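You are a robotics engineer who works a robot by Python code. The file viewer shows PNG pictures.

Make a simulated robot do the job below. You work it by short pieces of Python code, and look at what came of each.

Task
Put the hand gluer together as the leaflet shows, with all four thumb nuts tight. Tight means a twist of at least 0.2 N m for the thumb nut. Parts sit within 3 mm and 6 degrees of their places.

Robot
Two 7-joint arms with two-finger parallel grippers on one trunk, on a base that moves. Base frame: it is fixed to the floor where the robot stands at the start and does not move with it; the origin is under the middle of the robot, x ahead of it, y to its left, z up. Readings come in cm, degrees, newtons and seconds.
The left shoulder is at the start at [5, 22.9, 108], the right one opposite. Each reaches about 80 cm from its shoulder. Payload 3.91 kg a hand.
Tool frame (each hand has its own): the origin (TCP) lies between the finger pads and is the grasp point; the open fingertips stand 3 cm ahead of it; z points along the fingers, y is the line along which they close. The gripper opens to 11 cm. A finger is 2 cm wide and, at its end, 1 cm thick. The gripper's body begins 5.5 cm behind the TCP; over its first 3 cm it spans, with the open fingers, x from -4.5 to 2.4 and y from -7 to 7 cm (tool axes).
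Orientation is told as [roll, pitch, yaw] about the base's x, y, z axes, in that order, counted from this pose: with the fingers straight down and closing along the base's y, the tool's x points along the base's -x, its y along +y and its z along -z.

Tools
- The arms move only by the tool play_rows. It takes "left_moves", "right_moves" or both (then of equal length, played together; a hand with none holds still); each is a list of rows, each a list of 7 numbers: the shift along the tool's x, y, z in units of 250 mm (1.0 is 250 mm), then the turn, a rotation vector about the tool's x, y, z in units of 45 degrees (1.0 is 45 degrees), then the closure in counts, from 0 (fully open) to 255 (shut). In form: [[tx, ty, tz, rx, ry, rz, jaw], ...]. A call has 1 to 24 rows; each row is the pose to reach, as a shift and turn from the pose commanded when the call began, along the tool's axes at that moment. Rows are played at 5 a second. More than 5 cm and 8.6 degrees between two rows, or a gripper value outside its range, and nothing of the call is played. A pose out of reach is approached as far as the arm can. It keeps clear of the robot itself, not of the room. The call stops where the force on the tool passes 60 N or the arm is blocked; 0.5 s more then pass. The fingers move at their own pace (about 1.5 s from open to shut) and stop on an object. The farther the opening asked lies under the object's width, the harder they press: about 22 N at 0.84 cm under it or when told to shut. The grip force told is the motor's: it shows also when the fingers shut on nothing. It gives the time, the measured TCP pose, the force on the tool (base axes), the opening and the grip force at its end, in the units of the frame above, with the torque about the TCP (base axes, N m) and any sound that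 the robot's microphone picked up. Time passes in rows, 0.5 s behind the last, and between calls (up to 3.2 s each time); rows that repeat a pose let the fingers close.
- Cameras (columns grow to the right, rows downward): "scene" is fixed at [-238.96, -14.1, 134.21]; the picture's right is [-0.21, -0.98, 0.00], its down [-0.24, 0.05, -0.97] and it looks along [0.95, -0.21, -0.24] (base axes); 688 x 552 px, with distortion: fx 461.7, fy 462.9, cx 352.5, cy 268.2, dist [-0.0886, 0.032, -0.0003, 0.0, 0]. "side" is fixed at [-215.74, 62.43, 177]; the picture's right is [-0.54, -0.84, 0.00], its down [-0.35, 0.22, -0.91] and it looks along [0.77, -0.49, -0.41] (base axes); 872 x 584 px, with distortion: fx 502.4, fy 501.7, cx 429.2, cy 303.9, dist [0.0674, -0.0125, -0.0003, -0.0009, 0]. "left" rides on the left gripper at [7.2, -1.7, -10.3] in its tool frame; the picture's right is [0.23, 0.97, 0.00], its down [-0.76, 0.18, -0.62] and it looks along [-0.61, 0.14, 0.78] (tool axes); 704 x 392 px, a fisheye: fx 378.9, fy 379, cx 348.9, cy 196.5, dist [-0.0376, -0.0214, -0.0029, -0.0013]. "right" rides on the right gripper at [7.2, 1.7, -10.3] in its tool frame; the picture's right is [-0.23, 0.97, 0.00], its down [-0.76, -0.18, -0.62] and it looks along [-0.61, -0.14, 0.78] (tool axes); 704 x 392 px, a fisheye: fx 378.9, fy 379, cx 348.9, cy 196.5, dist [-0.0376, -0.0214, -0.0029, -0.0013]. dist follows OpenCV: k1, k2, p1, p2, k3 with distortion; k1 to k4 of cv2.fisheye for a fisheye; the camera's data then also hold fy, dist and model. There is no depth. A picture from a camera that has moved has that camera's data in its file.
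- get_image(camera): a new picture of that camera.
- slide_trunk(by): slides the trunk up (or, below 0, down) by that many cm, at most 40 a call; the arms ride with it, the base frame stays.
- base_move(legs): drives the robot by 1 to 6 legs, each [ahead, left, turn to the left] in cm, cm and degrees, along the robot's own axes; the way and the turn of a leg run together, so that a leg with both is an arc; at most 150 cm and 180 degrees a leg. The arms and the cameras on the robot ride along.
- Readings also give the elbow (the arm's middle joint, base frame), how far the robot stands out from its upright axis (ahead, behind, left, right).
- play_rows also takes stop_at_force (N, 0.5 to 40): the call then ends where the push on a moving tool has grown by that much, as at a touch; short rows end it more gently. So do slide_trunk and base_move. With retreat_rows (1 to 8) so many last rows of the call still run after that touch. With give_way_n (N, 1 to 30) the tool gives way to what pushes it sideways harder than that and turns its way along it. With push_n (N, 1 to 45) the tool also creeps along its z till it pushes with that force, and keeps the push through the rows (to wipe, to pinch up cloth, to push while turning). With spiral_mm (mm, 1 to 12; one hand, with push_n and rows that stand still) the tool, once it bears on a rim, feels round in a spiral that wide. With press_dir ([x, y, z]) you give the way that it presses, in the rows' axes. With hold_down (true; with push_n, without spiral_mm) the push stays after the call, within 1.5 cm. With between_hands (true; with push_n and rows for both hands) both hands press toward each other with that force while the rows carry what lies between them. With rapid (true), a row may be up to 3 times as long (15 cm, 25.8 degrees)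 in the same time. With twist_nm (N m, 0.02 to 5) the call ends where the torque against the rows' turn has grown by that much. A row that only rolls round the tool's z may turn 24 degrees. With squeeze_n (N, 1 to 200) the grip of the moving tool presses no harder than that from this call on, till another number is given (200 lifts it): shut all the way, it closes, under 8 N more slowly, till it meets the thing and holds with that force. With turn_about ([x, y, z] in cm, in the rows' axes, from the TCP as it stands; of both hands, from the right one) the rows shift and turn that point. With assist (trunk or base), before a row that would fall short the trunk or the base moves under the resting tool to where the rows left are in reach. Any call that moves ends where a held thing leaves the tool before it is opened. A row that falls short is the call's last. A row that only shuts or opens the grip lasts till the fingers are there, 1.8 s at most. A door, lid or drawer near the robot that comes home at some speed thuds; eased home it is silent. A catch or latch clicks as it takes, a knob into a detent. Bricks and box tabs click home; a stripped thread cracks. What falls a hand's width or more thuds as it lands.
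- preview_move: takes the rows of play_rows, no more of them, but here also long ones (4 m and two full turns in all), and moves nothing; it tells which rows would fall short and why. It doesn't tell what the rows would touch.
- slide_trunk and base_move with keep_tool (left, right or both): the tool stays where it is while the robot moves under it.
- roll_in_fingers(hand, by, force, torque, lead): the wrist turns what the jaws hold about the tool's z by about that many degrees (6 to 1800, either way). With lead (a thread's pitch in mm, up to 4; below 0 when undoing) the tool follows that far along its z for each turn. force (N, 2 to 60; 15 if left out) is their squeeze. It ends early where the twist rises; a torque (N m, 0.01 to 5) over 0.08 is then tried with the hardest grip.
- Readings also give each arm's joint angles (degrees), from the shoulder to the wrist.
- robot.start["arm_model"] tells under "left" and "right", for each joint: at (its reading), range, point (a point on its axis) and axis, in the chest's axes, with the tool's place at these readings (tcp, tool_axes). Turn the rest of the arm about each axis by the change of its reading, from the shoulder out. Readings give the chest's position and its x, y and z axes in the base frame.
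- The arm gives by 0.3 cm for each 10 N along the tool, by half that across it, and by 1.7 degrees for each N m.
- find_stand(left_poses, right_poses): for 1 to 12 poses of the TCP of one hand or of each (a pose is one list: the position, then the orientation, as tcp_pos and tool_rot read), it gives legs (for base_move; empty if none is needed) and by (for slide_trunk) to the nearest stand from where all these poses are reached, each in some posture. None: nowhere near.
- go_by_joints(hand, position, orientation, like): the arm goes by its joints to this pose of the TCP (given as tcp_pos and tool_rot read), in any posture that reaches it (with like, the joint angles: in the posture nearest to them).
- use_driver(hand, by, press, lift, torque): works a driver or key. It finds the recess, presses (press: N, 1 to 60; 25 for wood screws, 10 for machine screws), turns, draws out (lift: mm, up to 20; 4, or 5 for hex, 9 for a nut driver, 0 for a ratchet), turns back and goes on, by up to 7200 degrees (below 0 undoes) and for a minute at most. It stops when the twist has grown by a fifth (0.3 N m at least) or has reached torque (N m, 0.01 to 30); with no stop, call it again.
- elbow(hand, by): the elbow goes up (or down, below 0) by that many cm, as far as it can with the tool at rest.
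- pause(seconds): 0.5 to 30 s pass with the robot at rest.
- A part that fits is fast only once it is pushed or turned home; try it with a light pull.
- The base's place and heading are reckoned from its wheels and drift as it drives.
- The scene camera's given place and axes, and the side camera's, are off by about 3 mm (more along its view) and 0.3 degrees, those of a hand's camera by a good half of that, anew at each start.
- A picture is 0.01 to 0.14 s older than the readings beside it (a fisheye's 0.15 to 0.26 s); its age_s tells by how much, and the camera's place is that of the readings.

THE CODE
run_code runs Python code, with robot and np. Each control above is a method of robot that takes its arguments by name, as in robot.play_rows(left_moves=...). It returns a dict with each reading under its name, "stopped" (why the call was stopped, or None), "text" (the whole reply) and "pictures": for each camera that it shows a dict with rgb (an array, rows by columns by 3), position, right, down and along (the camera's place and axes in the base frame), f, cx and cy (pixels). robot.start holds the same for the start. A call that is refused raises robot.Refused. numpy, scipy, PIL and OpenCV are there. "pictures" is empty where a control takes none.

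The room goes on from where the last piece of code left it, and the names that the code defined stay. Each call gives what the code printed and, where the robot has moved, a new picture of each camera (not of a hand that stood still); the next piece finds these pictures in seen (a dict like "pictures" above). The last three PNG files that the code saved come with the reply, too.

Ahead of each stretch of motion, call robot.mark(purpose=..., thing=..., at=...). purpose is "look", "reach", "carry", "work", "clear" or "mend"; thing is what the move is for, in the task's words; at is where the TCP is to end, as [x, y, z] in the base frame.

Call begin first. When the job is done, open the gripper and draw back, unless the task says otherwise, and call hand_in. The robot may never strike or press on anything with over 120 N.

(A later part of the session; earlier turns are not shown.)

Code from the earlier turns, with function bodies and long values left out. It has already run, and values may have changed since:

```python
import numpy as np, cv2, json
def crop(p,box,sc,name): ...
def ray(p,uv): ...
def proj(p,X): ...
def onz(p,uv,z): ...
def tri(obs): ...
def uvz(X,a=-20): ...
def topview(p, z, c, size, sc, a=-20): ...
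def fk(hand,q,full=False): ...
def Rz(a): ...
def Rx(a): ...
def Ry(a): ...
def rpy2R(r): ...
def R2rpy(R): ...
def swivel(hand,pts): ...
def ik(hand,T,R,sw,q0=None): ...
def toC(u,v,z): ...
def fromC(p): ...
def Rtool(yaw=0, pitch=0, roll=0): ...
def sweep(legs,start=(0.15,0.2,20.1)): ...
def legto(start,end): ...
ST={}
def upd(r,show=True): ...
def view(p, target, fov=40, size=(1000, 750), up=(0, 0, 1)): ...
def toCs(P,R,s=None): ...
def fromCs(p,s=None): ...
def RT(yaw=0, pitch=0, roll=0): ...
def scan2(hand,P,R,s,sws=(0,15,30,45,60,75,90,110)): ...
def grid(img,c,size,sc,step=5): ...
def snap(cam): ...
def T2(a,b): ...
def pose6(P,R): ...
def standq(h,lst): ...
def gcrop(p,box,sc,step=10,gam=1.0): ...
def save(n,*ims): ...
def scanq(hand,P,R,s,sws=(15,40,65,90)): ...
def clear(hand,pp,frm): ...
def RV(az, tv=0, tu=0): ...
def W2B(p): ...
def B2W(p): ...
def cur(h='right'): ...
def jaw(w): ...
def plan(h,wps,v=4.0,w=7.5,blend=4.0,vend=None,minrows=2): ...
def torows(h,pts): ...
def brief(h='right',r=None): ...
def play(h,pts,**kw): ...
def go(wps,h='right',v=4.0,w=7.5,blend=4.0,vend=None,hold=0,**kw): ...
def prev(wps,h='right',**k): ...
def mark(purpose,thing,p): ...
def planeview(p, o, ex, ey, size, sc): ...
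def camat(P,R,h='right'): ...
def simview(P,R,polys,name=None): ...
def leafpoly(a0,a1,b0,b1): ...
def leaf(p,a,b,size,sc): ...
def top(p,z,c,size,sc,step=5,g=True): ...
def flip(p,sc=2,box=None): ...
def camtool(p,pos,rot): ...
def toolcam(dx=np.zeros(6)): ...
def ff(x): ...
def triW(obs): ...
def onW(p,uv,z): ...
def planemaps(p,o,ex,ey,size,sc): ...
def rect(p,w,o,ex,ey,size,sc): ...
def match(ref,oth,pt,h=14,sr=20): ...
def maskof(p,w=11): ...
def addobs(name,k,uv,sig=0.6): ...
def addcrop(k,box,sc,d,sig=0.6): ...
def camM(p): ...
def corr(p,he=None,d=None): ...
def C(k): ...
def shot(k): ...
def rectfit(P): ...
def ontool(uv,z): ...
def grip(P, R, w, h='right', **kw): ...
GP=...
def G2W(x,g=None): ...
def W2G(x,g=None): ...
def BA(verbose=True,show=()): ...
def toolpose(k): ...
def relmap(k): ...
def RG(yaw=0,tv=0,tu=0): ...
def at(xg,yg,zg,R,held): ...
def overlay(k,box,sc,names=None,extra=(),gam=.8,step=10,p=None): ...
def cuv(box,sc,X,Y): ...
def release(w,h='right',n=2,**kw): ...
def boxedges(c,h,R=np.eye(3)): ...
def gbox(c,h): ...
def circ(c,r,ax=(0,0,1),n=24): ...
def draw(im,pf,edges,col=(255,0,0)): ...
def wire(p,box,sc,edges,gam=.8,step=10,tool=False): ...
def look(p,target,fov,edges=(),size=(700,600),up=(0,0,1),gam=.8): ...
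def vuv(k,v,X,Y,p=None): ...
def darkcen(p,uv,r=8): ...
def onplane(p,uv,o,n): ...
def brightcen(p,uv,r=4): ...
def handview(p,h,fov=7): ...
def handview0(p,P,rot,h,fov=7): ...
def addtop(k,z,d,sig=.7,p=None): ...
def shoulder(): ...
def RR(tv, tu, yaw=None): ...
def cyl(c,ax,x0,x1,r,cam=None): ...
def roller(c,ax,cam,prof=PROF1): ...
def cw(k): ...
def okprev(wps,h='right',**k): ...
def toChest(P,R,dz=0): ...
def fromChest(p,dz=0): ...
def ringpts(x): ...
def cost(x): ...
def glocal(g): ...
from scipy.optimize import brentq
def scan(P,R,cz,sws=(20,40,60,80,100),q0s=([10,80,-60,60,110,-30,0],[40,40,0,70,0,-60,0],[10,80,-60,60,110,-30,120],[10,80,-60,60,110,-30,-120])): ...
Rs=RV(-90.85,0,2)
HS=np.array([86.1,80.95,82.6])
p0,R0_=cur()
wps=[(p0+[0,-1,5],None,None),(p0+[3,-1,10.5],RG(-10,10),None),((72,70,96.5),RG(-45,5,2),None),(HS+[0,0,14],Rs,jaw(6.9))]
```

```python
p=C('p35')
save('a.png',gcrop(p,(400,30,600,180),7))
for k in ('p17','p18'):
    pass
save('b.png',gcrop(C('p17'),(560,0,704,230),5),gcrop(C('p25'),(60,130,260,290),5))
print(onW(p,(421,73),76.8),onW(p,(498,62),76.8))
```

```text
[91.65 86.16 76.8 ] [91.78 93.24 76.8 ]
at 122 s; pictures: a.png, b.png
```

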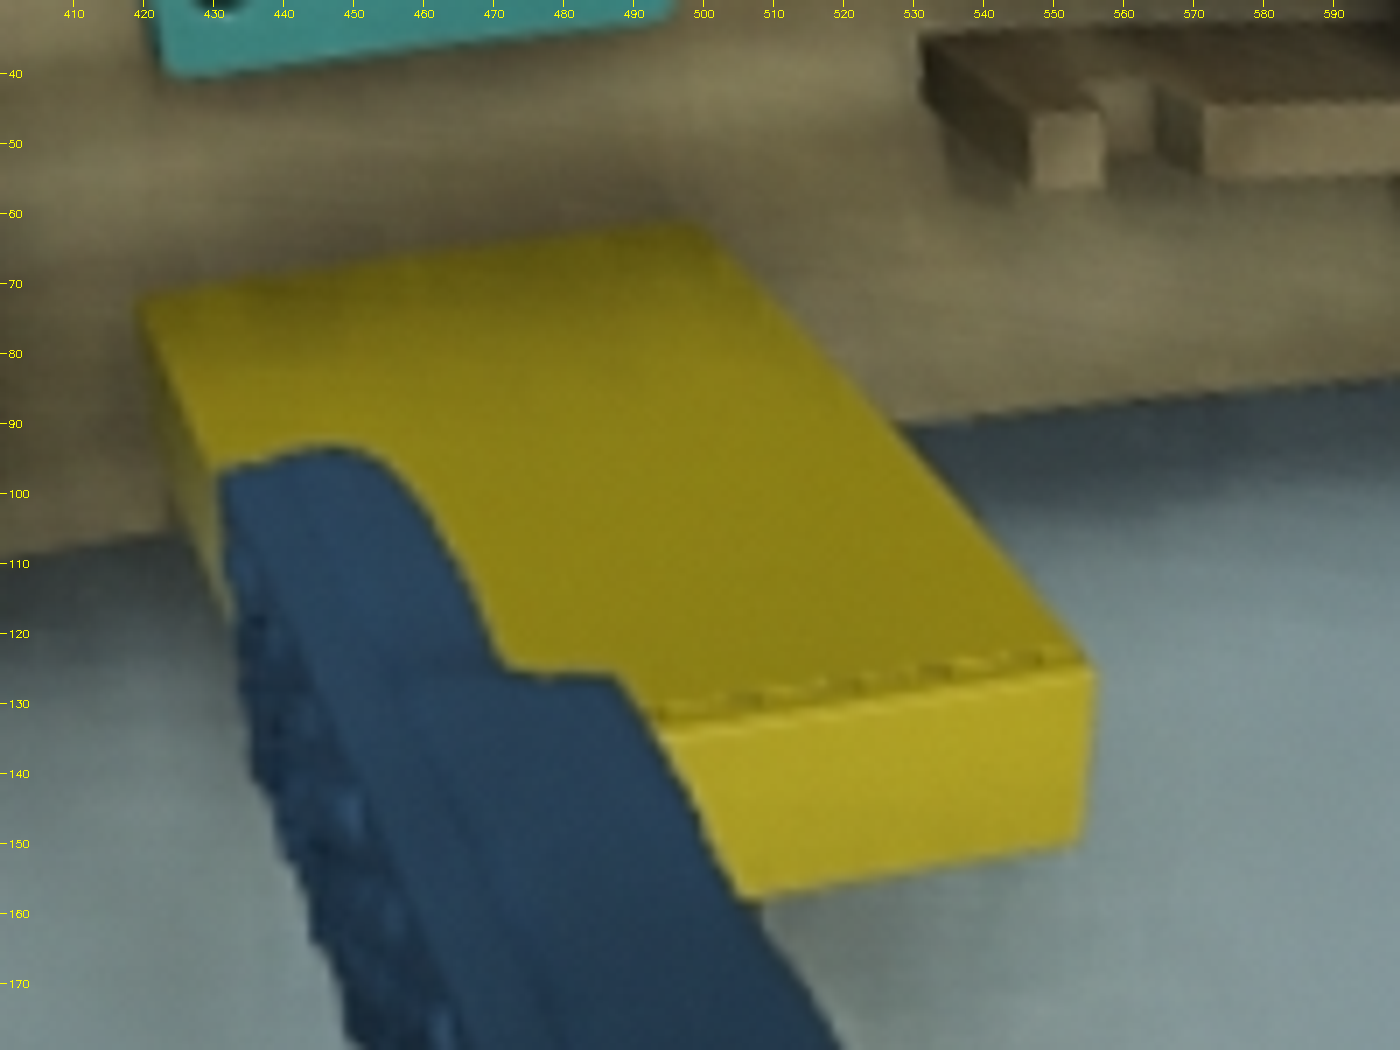

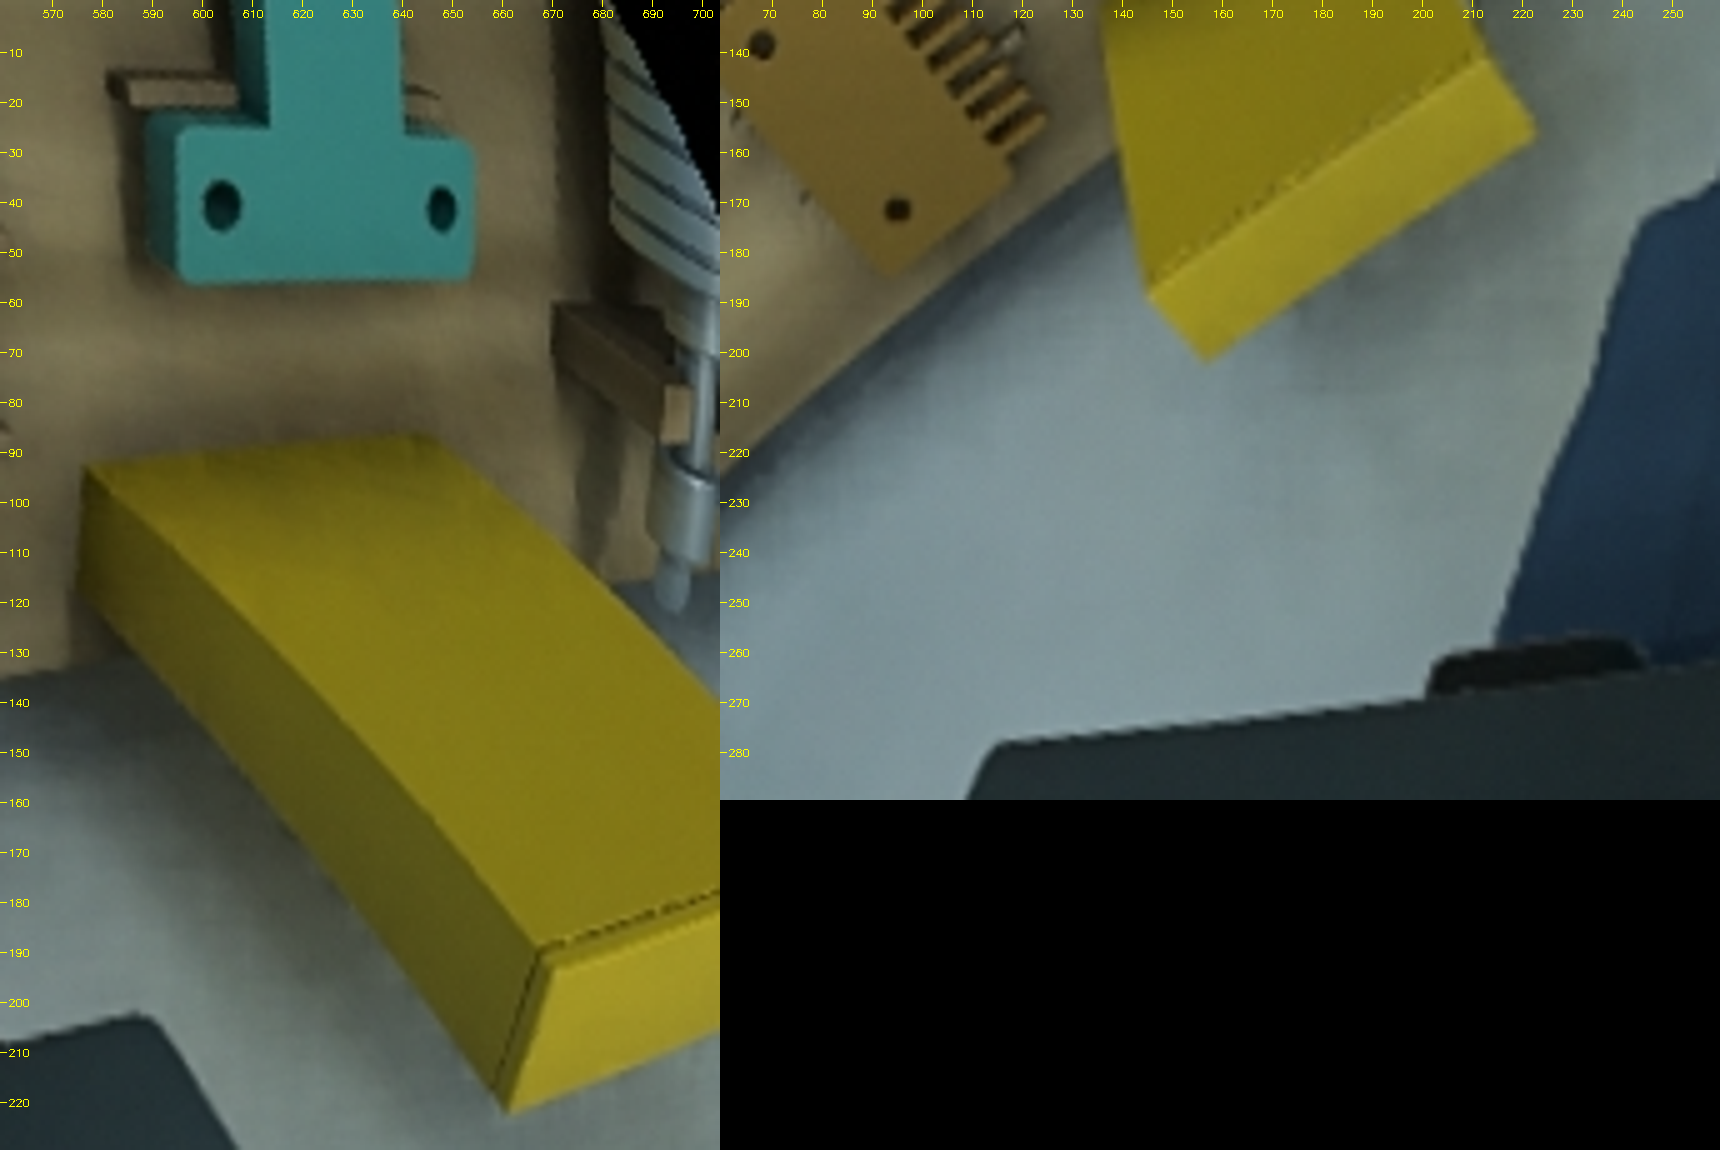

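```python
mark('reach','scraper',(86.2,80.9,81.9))
r=upd(robot.slide_trunk(by=-14.8),False);brief('right',r)
p=shot('p36');print(toolpose('p36'))
save('a.png',top(p,77.6,(88.5,81),(12,11),80,1))
```

```text
t 124.0 stop None | p [86.3  81.13 81.97] rpy [ -0.1  -2.  -90.9] F [ 0.7 -0.1 -0.3] M [-0.03  0.02  0.01] w 6.91 g 0.1
   q [-49.8, 101.5, 0.4, 43.4, 133.0, -63.7, 61.4] elbow [ 70.2  57.8 112.2] chest z 110.04
p36 cam in tool [  7.22   1.55 -10.36] rot [0.04 0.06 0.11]
(array([86.28, 81.03, 81.88]), array([[-1.  ,  0.02,  0.03],
       [ 0.02,  1.  , -0.  ],
       [-0.03, -0.  , -1.  ]]))
at 124 s; pictures: scene, right, left, side, a.png
```

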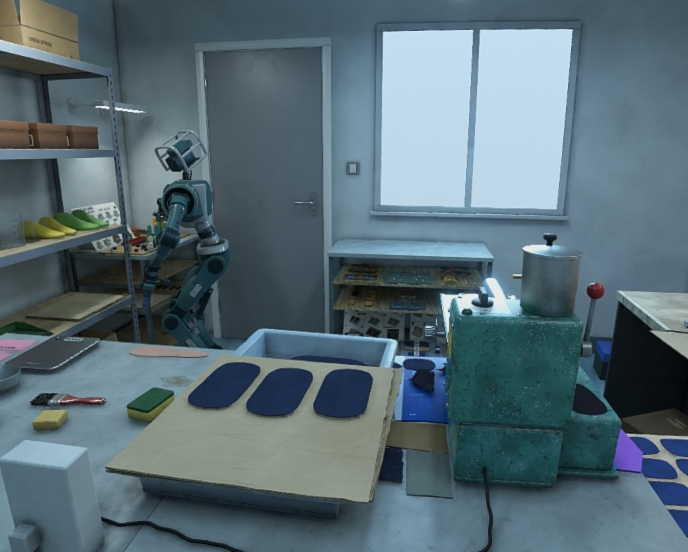

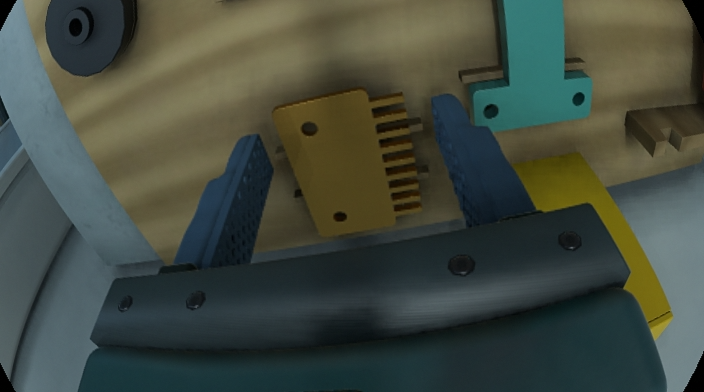

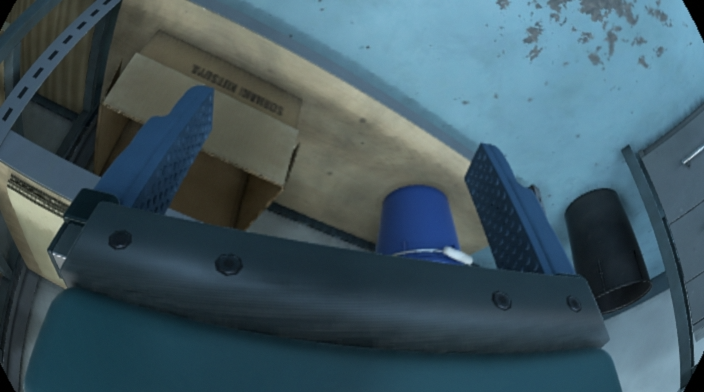

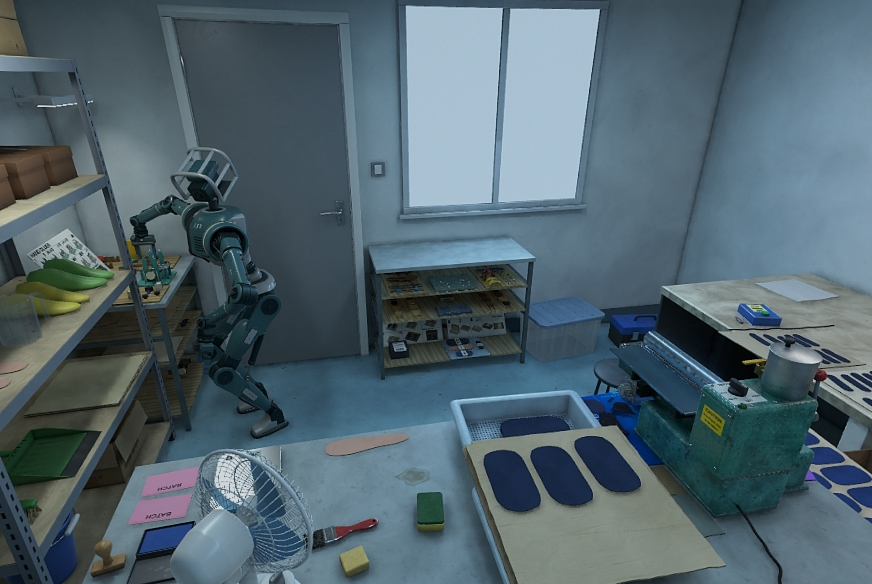

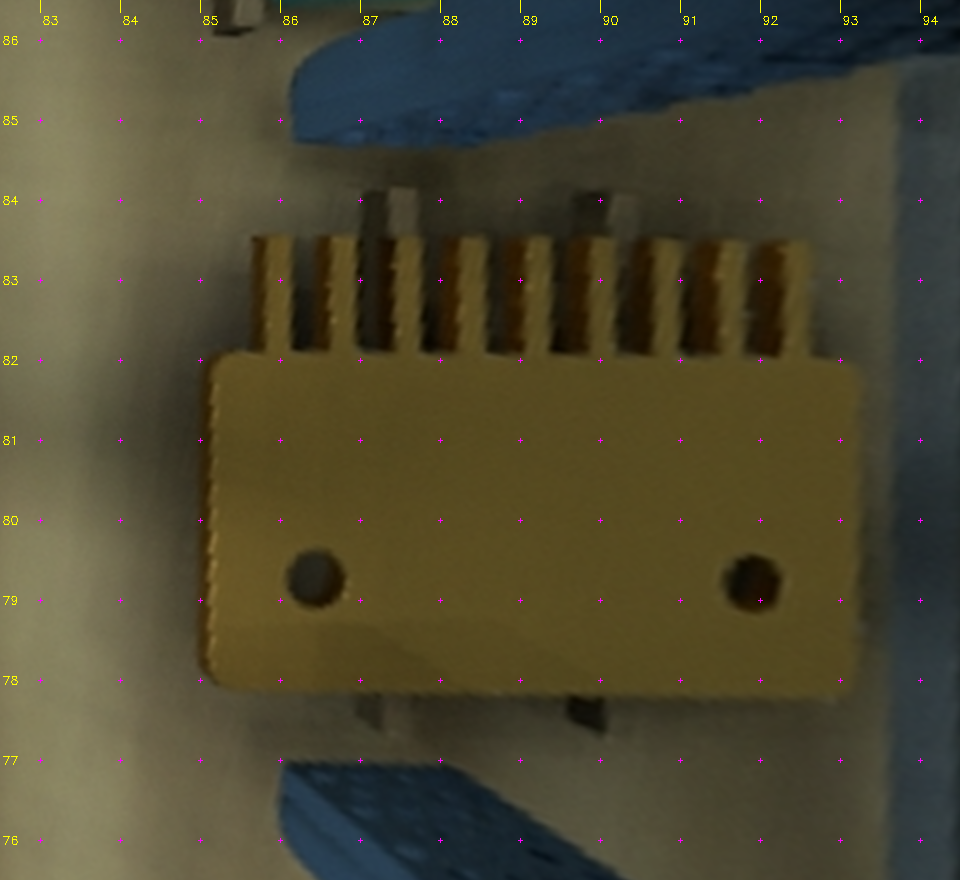

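```python
m=relmap('p36');Rs=RV(-90.6,0,1.5)
GS,RS=m(np.array([86.22,80.73,77.25])-3*Rs[:,2],Rs);print(GS)
wps=[(GS+[0,0,.9],RS,None),(GS,RS,None)]
if okprev(wps,v=.6,blend=.4):
    mark('reach','scraper',GS);r=go(wps,v=.6,blend=.4,stop_at_force=3,hold=1)
    p=shot('p37');print(toolpose('p37'))
    save('a.png',gcrop(p,(220,70,490,260),5.5))
```

```text
[86.16 80.83 80.34]
5 rows: every row is in reach
t 125.4 stop None | p [86.06 80.75 80.29] rpy [ -0.1  -1.5 -90.3] F [ 1.2  0.1 -0.9] M [0.03 0.01 0.01] w 6.91 g 0.1
   q [-57.8, 101.4, 5.0, 42.4, 136.4, -62.0, 59.3] elbow [ 70.2  58.1 111.7] chest z 110.03
   >> right joints allow a turn about the tool's z of: [120.0, -230.0]
p37 cam in tool [  7.11   1.57 -10.4 ] rot [0.12 0.1  0.23]
(array([86.14, 80.64, 80.25]), array([[-1.  ,  0.01,  0.02],
       [ 0.01,  1.  , -0.  ],
       [-0.02, -0.  , -1.  ]]))
at 125 s; pictures: scene, right, side, a.png
```

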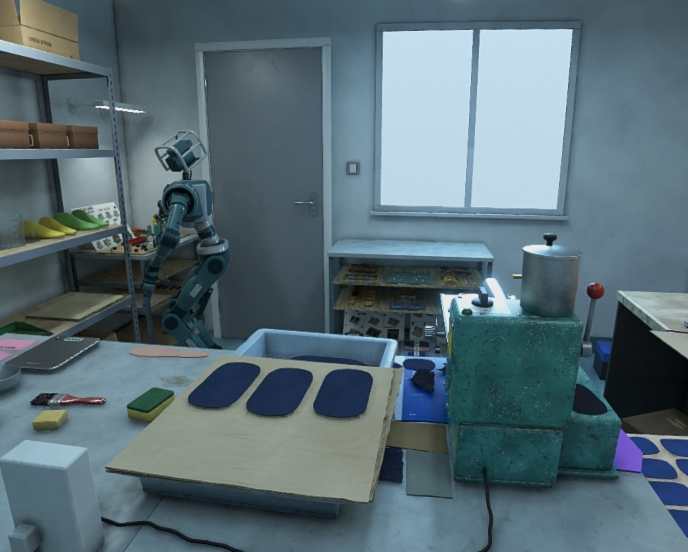

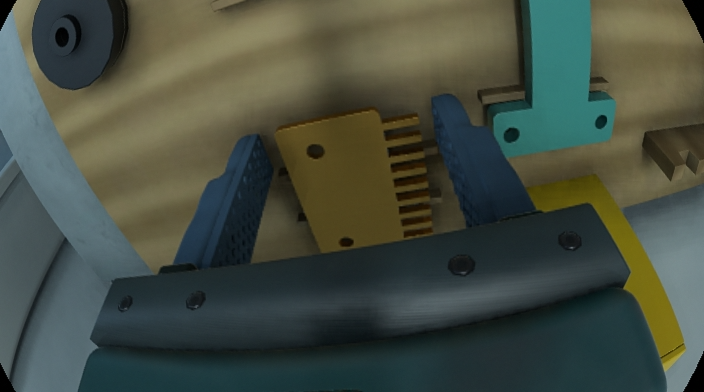

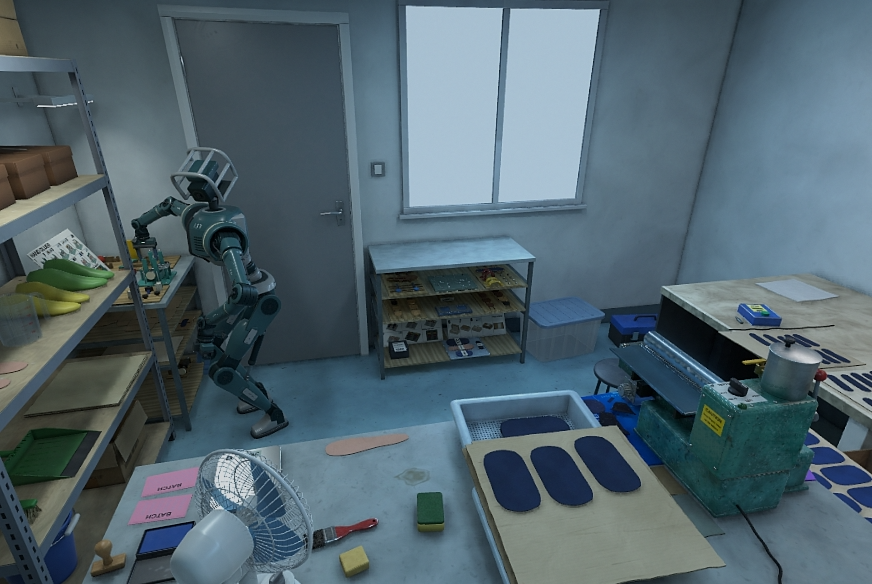

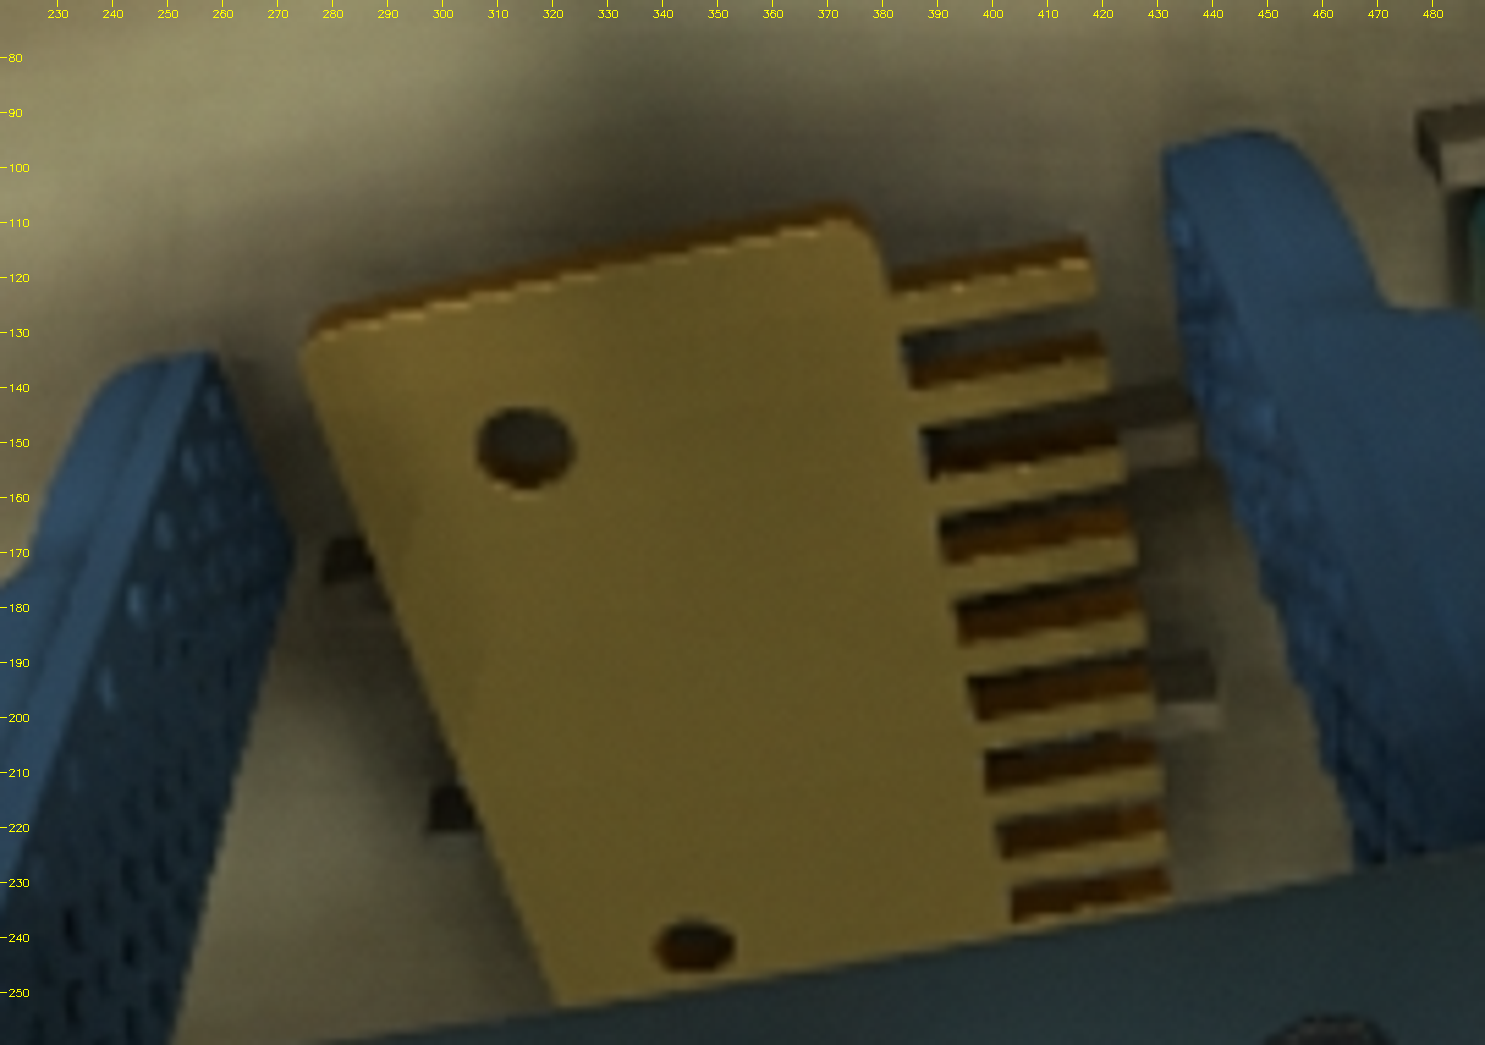

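```python
def holes2(k,uvA,uvB,d=5.39):
    p=C(k);pt,Rt=toolpose(k)
    z=brentq(lambda z:np.linalg.norm(onW(p,uvA,z)-onW(p,uvB,z))-d,70,pt[2]+4)
    A,B=onW(p,uvA,z),onW(p,uvB,z);return z,Rt.T@(A-pt),Rt.T@(B-pt),Rt.T@[0,0,1.]
print(holes2('p37',(315.1,150.9),(345.9,241.6)))
pt,Rt=toolpose('p37');p=C('p37')
for uv in((419,123.3),(421.2,140.3),(286,160)): print(Rt.T@(onW(p,uv,77.8)-pt))
print(Rt.T@(onW(p,(436,146.5),77.4)-pt))
```

```text
(77.78633272733198, array([-0.18, -1.36,  2.47]), array([-5.57, -1.38,  2.6 ]), array([-0.02, -0.  , -1.  ]))
[0.16 2.87 2.43]
[-0.62  2.85  2.45]
[-0.31 -2.64  2.46]
[-1.3   3.47  2.87]
at 125 s; pictures: none, as the robot has not moved
```

```python
p0,R0_=cur();P=p0+R0_@[0,.1,0]
mark('reach','scraper',P)
j=jaw(4.7);r=play('right',[(P,R0_,j)]*3)
p=shot('p38')
save('a.png',gcrop(p,(220,70,490,260),5.5))
```

```text
t 126.3 stop None | p [86.   80.9  80.34] rpy [ -0.1  -1.5 -90.3] F [0.5 0.2 0.7] M [ 0.05  0.02 -0.01] w 5.61 g 20.3
   q [-58.5, 101.7, 5.4, 42.2, 136.8, -62.0, 59.3] elbow [ 69.9  58.4 111.9] chest z 110.03
   >> right_mean force: [0.33, -0.35, 0.53]
   >> right joints allow a turn about the tool's z of: [120.0, -230.0]
p38 cam in tool [  7.09   1.81 -10.37] rot [0.09 0.16 0.19]
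at 126 s; pictures: scene, right, side, a.png
```

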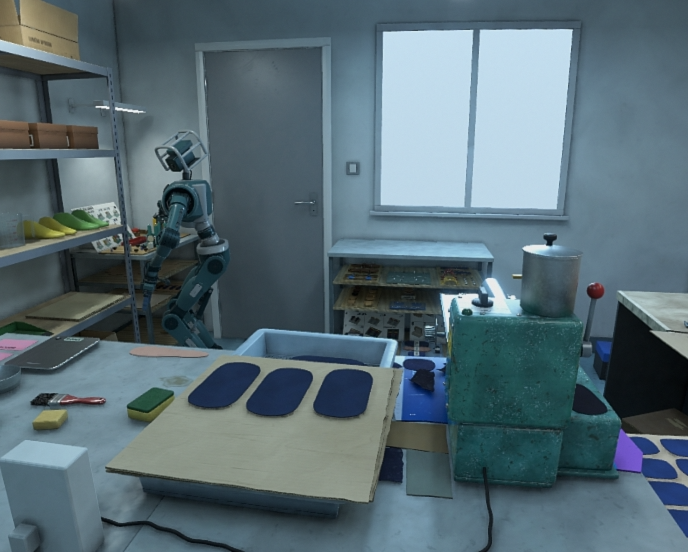

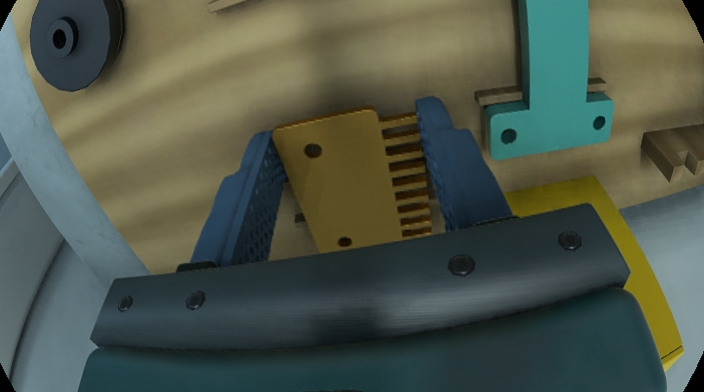

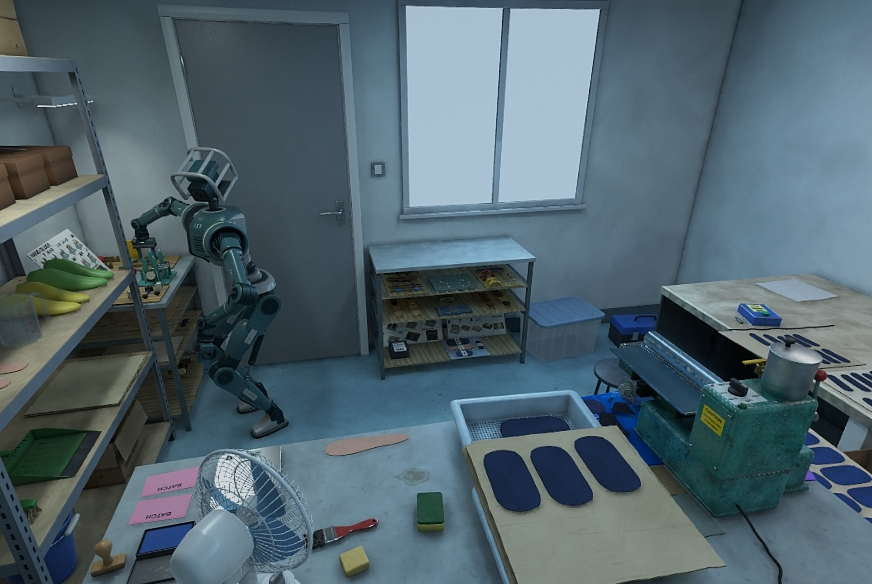

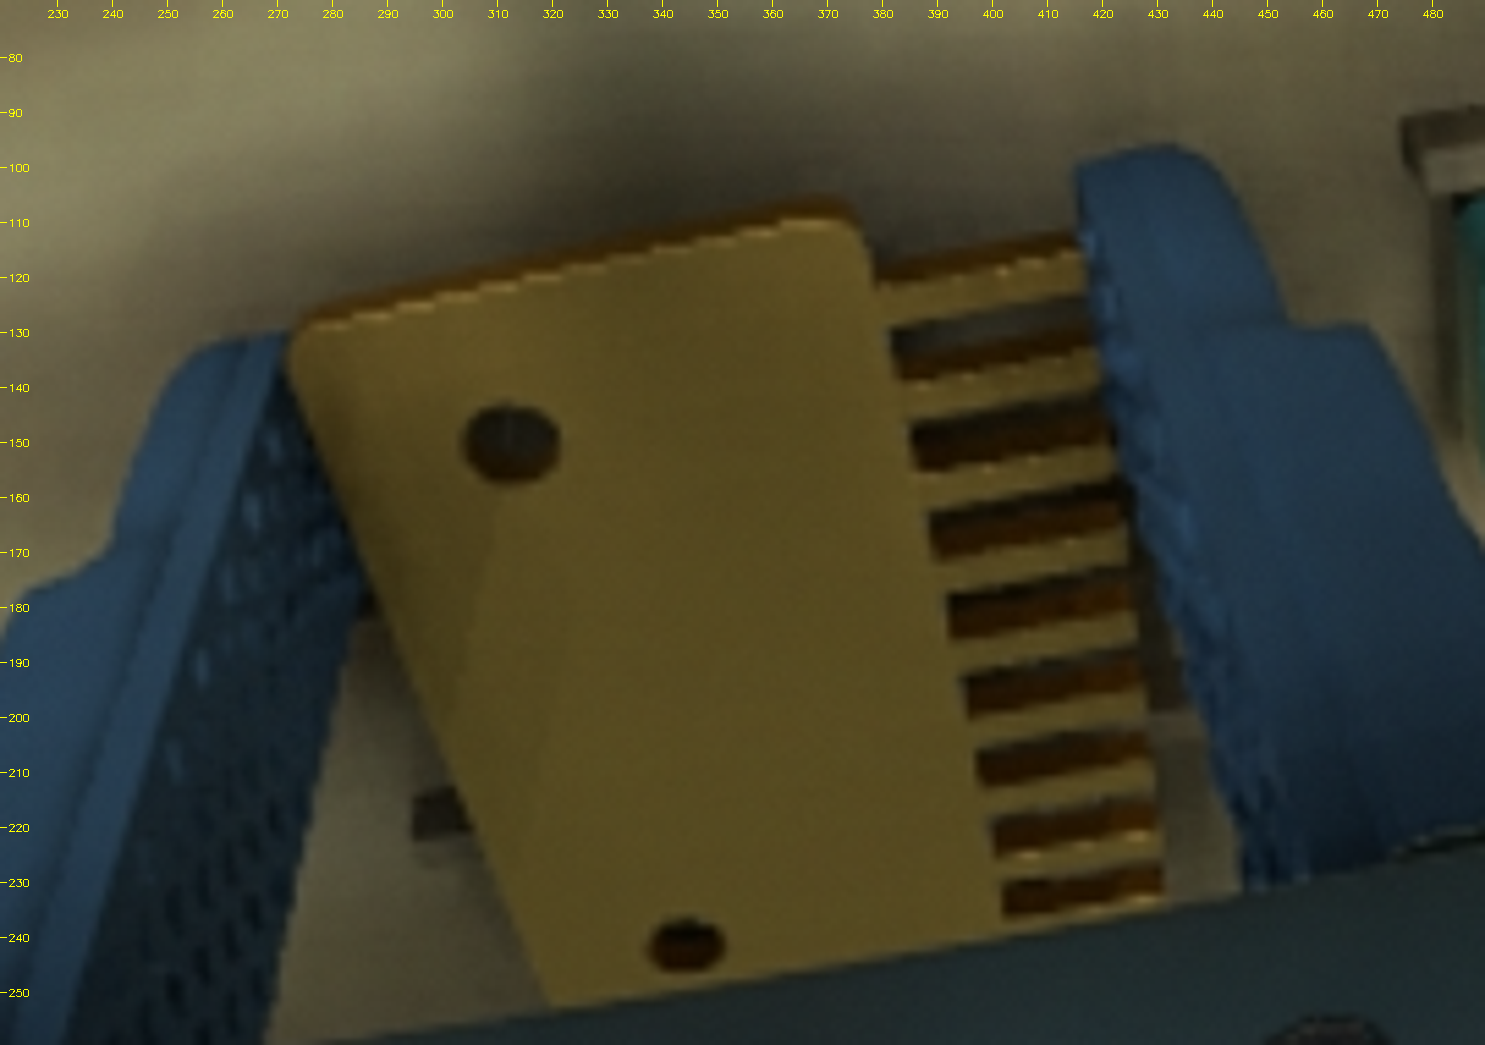

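```python
z,A,B,up=holes2('p38',(312.6,150.2),(344.4,241.4));print(z,A,B,up)
SC=dict(R=A,L=B,up=up,c=(A+B)/2)
def partR(d,yaw=0,rx=0,ry=0):
    # tool orientation that puts the held part (L->R along the gluer's x, up) square on the gluer, then tilted
    ex=d['R']-d['L'];ex/=np.linalg.norm(ex);ez=d['up']-ex*(ex@d['up']);ez/=np.linalg.norm(ez)
    M=np.array([ex,np.cross(ez,ex),ez]).T
    return Rz(GP['yaw']+yaw)@Rx(rx)@Ry(ry)@M.T
Rsc=partR(SC,0,-6);print(R2rpy(Rz(-90)@Rsc))
p0,_=cur();mark('carry','scraper',p0+[0,0,15])
r=upd(robot.slide_trunk(by=15),False);brief('right',r)
p=shot('p39')
p0,R0_=cur();H=at(0,5.8,8.1,Rsc,SC['c']);print(H)
wps=[((79,79,95.8),RG(-40),None),((68,77.5,95.8),RG(35,-3),None),(H+[0,1.5,7.5],Rsc,None),(H,Rsc,None)]
okprev(wps)
save('a.png',gcrop(p,(220,70,490,260),5.5))
```

```text
77.84273357649096 [-0.1  -1.44  2.42] [-5.48 -1.43  2.55] [-0.02 -0.   -1.  ]
[ 5.81 -1.32 88.57]
t 128.7 stop None | p [86.02 80.93 95.24] rpy [ -0.1  -1.5 -90.3] F [-0.7 -0.1 -1.8] M [ 0.01  0.01 -0.01] w 5.61 g 20.5
   q [-58.5, 101.6, 5.7, 42.2, 136.6, -62.1, 59.4] elbow [ 70.1  58.1 126.6] chest z 124.96
p39 cam in tool [  7.1    1.68 -10.44] rot [ 0.12 -0.01  0.1 ]
[60.3  74.84 87.45]
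14 rows: every row is in reach
at 129 s; pictures: scene, right, left, side, a.png
```

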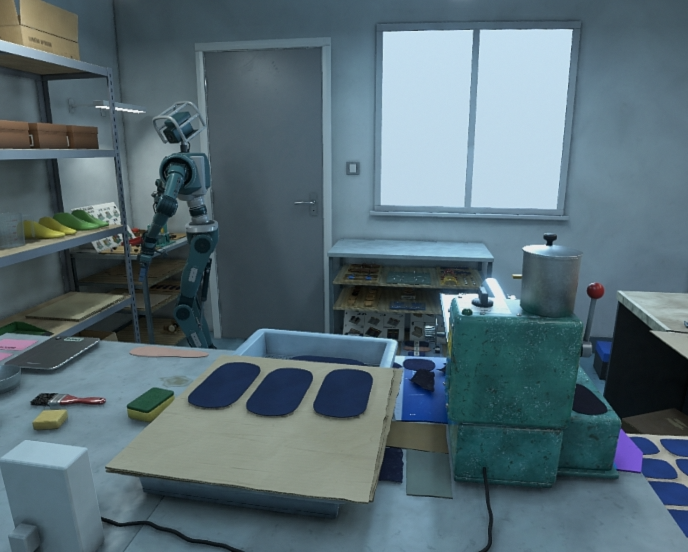

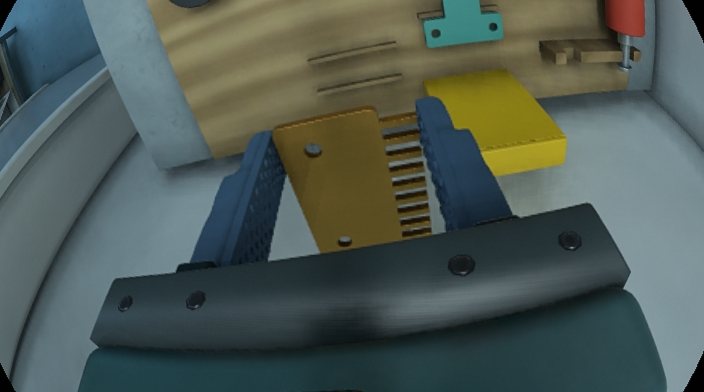

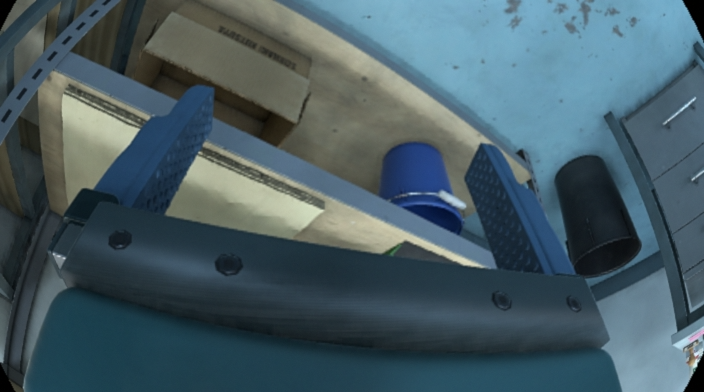

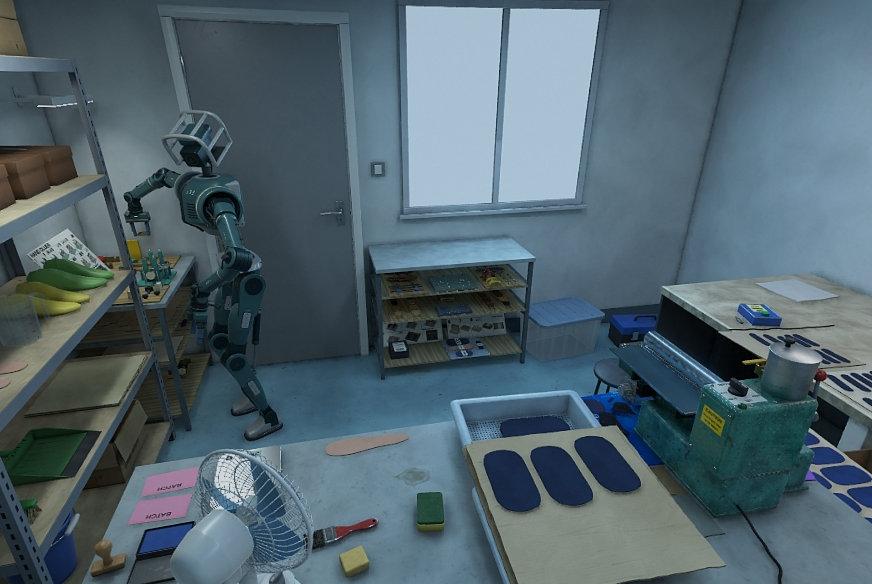

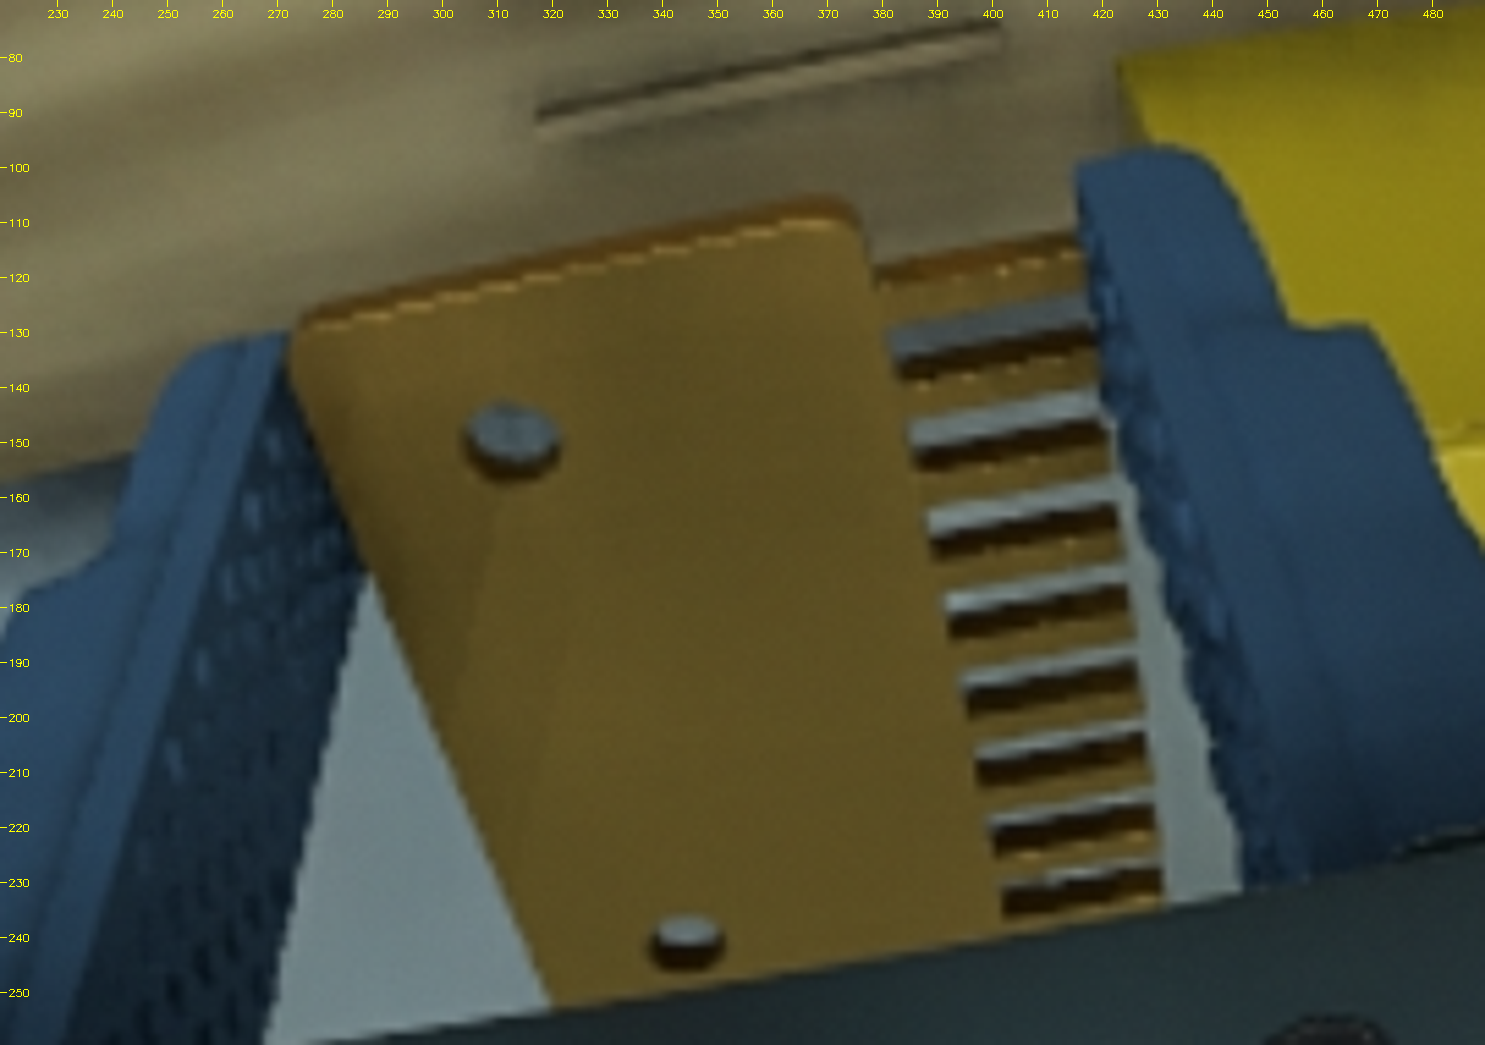

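```python
mark('carry','scraper',H);r=go(wps,vend=2.2,blend=3,hold=3)
p=shot('p40');save('a.png',overlay('p40',(150,0,600,270),3.4))
```

```text
t 132.6 stop None | p [68.99 77.56 95.72] rpy [ 1.4  2.1 27.5] F [ 0.5  0.1 -0.9] M [ 0.   -0.03 -0.02] w 5.61 g 20.5
   q [-7.8, 107.3, -33.2, 89.8, 113.3, -53.3, -18.8] elbow [ 71.1  54.9 133. ] chest z 125.13
   >> right joints allow a turn about the tool's z of: [220.0, -150.0]
t 135.9 stop None | p [60.29 74.74 87.39] rpy [ 5.9 -1.2 88.6] F [-0.4  0.1 -1.9] M [ 0.    0.   -0.03] w 5.61 g 19.4
   q [-11.4, 85.3, -19.4, 96.9, 85.2, -64.6, -59.3] elbow [ 72.6  53.6 121.6] chest z 125.06
   >> right_mean force: [-0.1, -0.03, -1.62]
   >> right joints allow a turn about the tool's z of: [230.0, -110.0]
p40 cam in tool [  7.26   1.63 -10.38] rot [0.13 0.02 0.24]
at 136 s; pictures: scene, right, side, a.png
```

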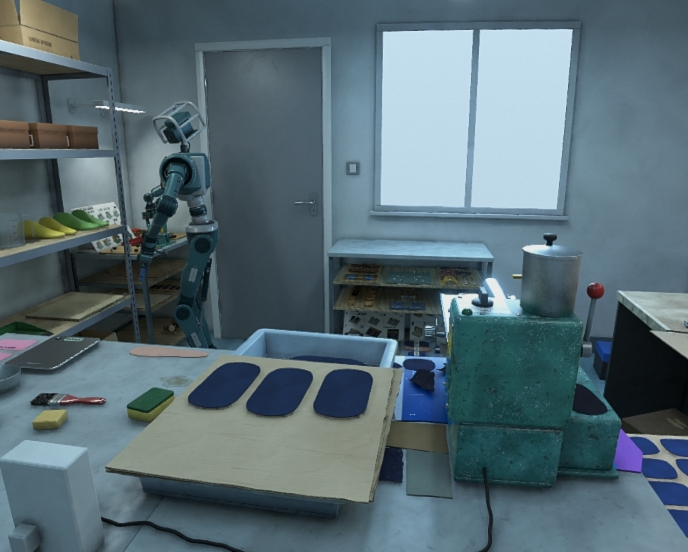

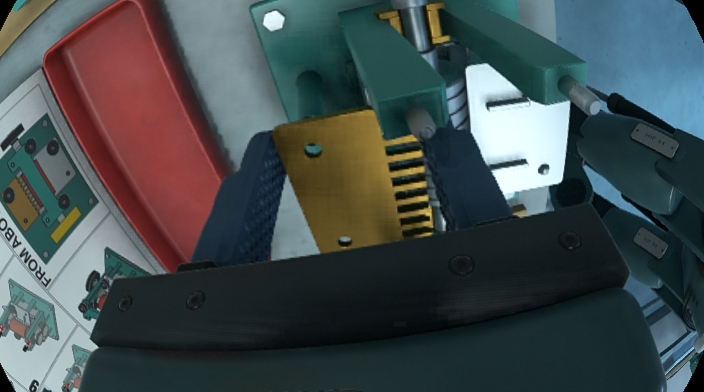

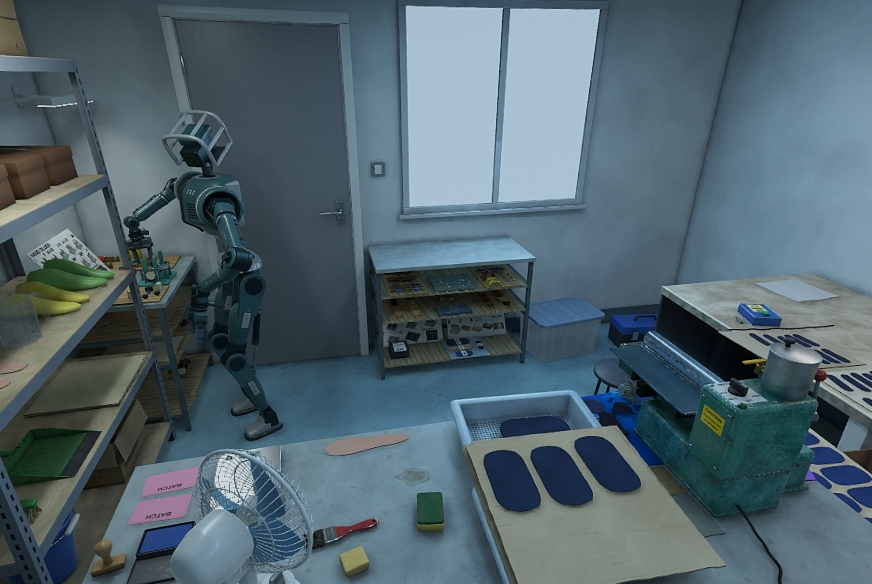

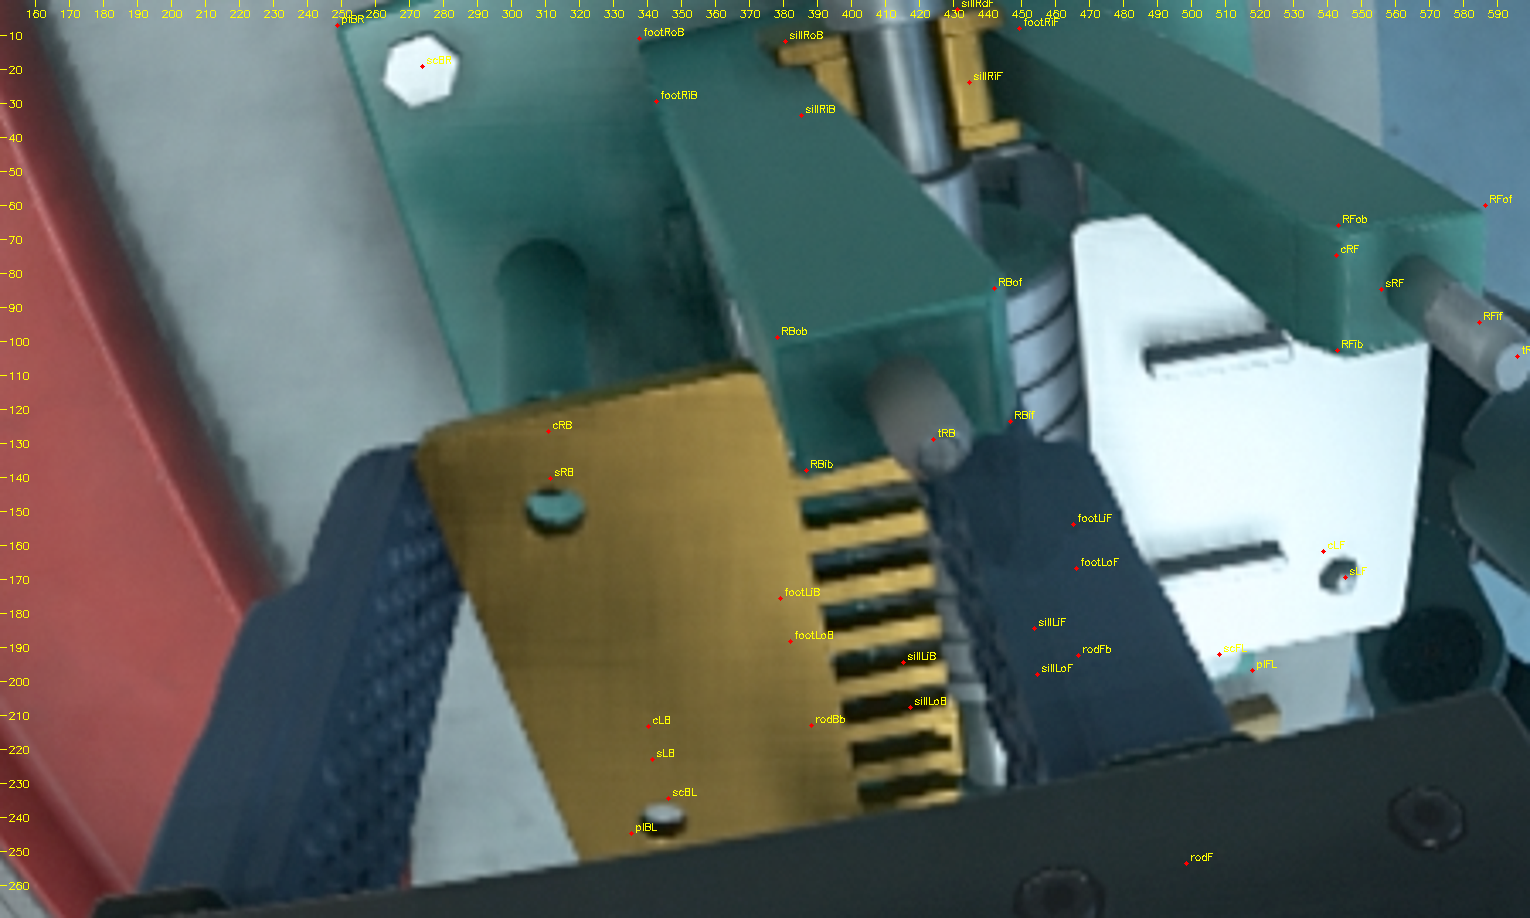

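```python
save('a.png',overlay('p40',(240,0,460,170),6.5))
save('b.png',overlay('p40',(500,40,630,200),7))
```

```text
at 136 s; pictures: a.png, b.png
```

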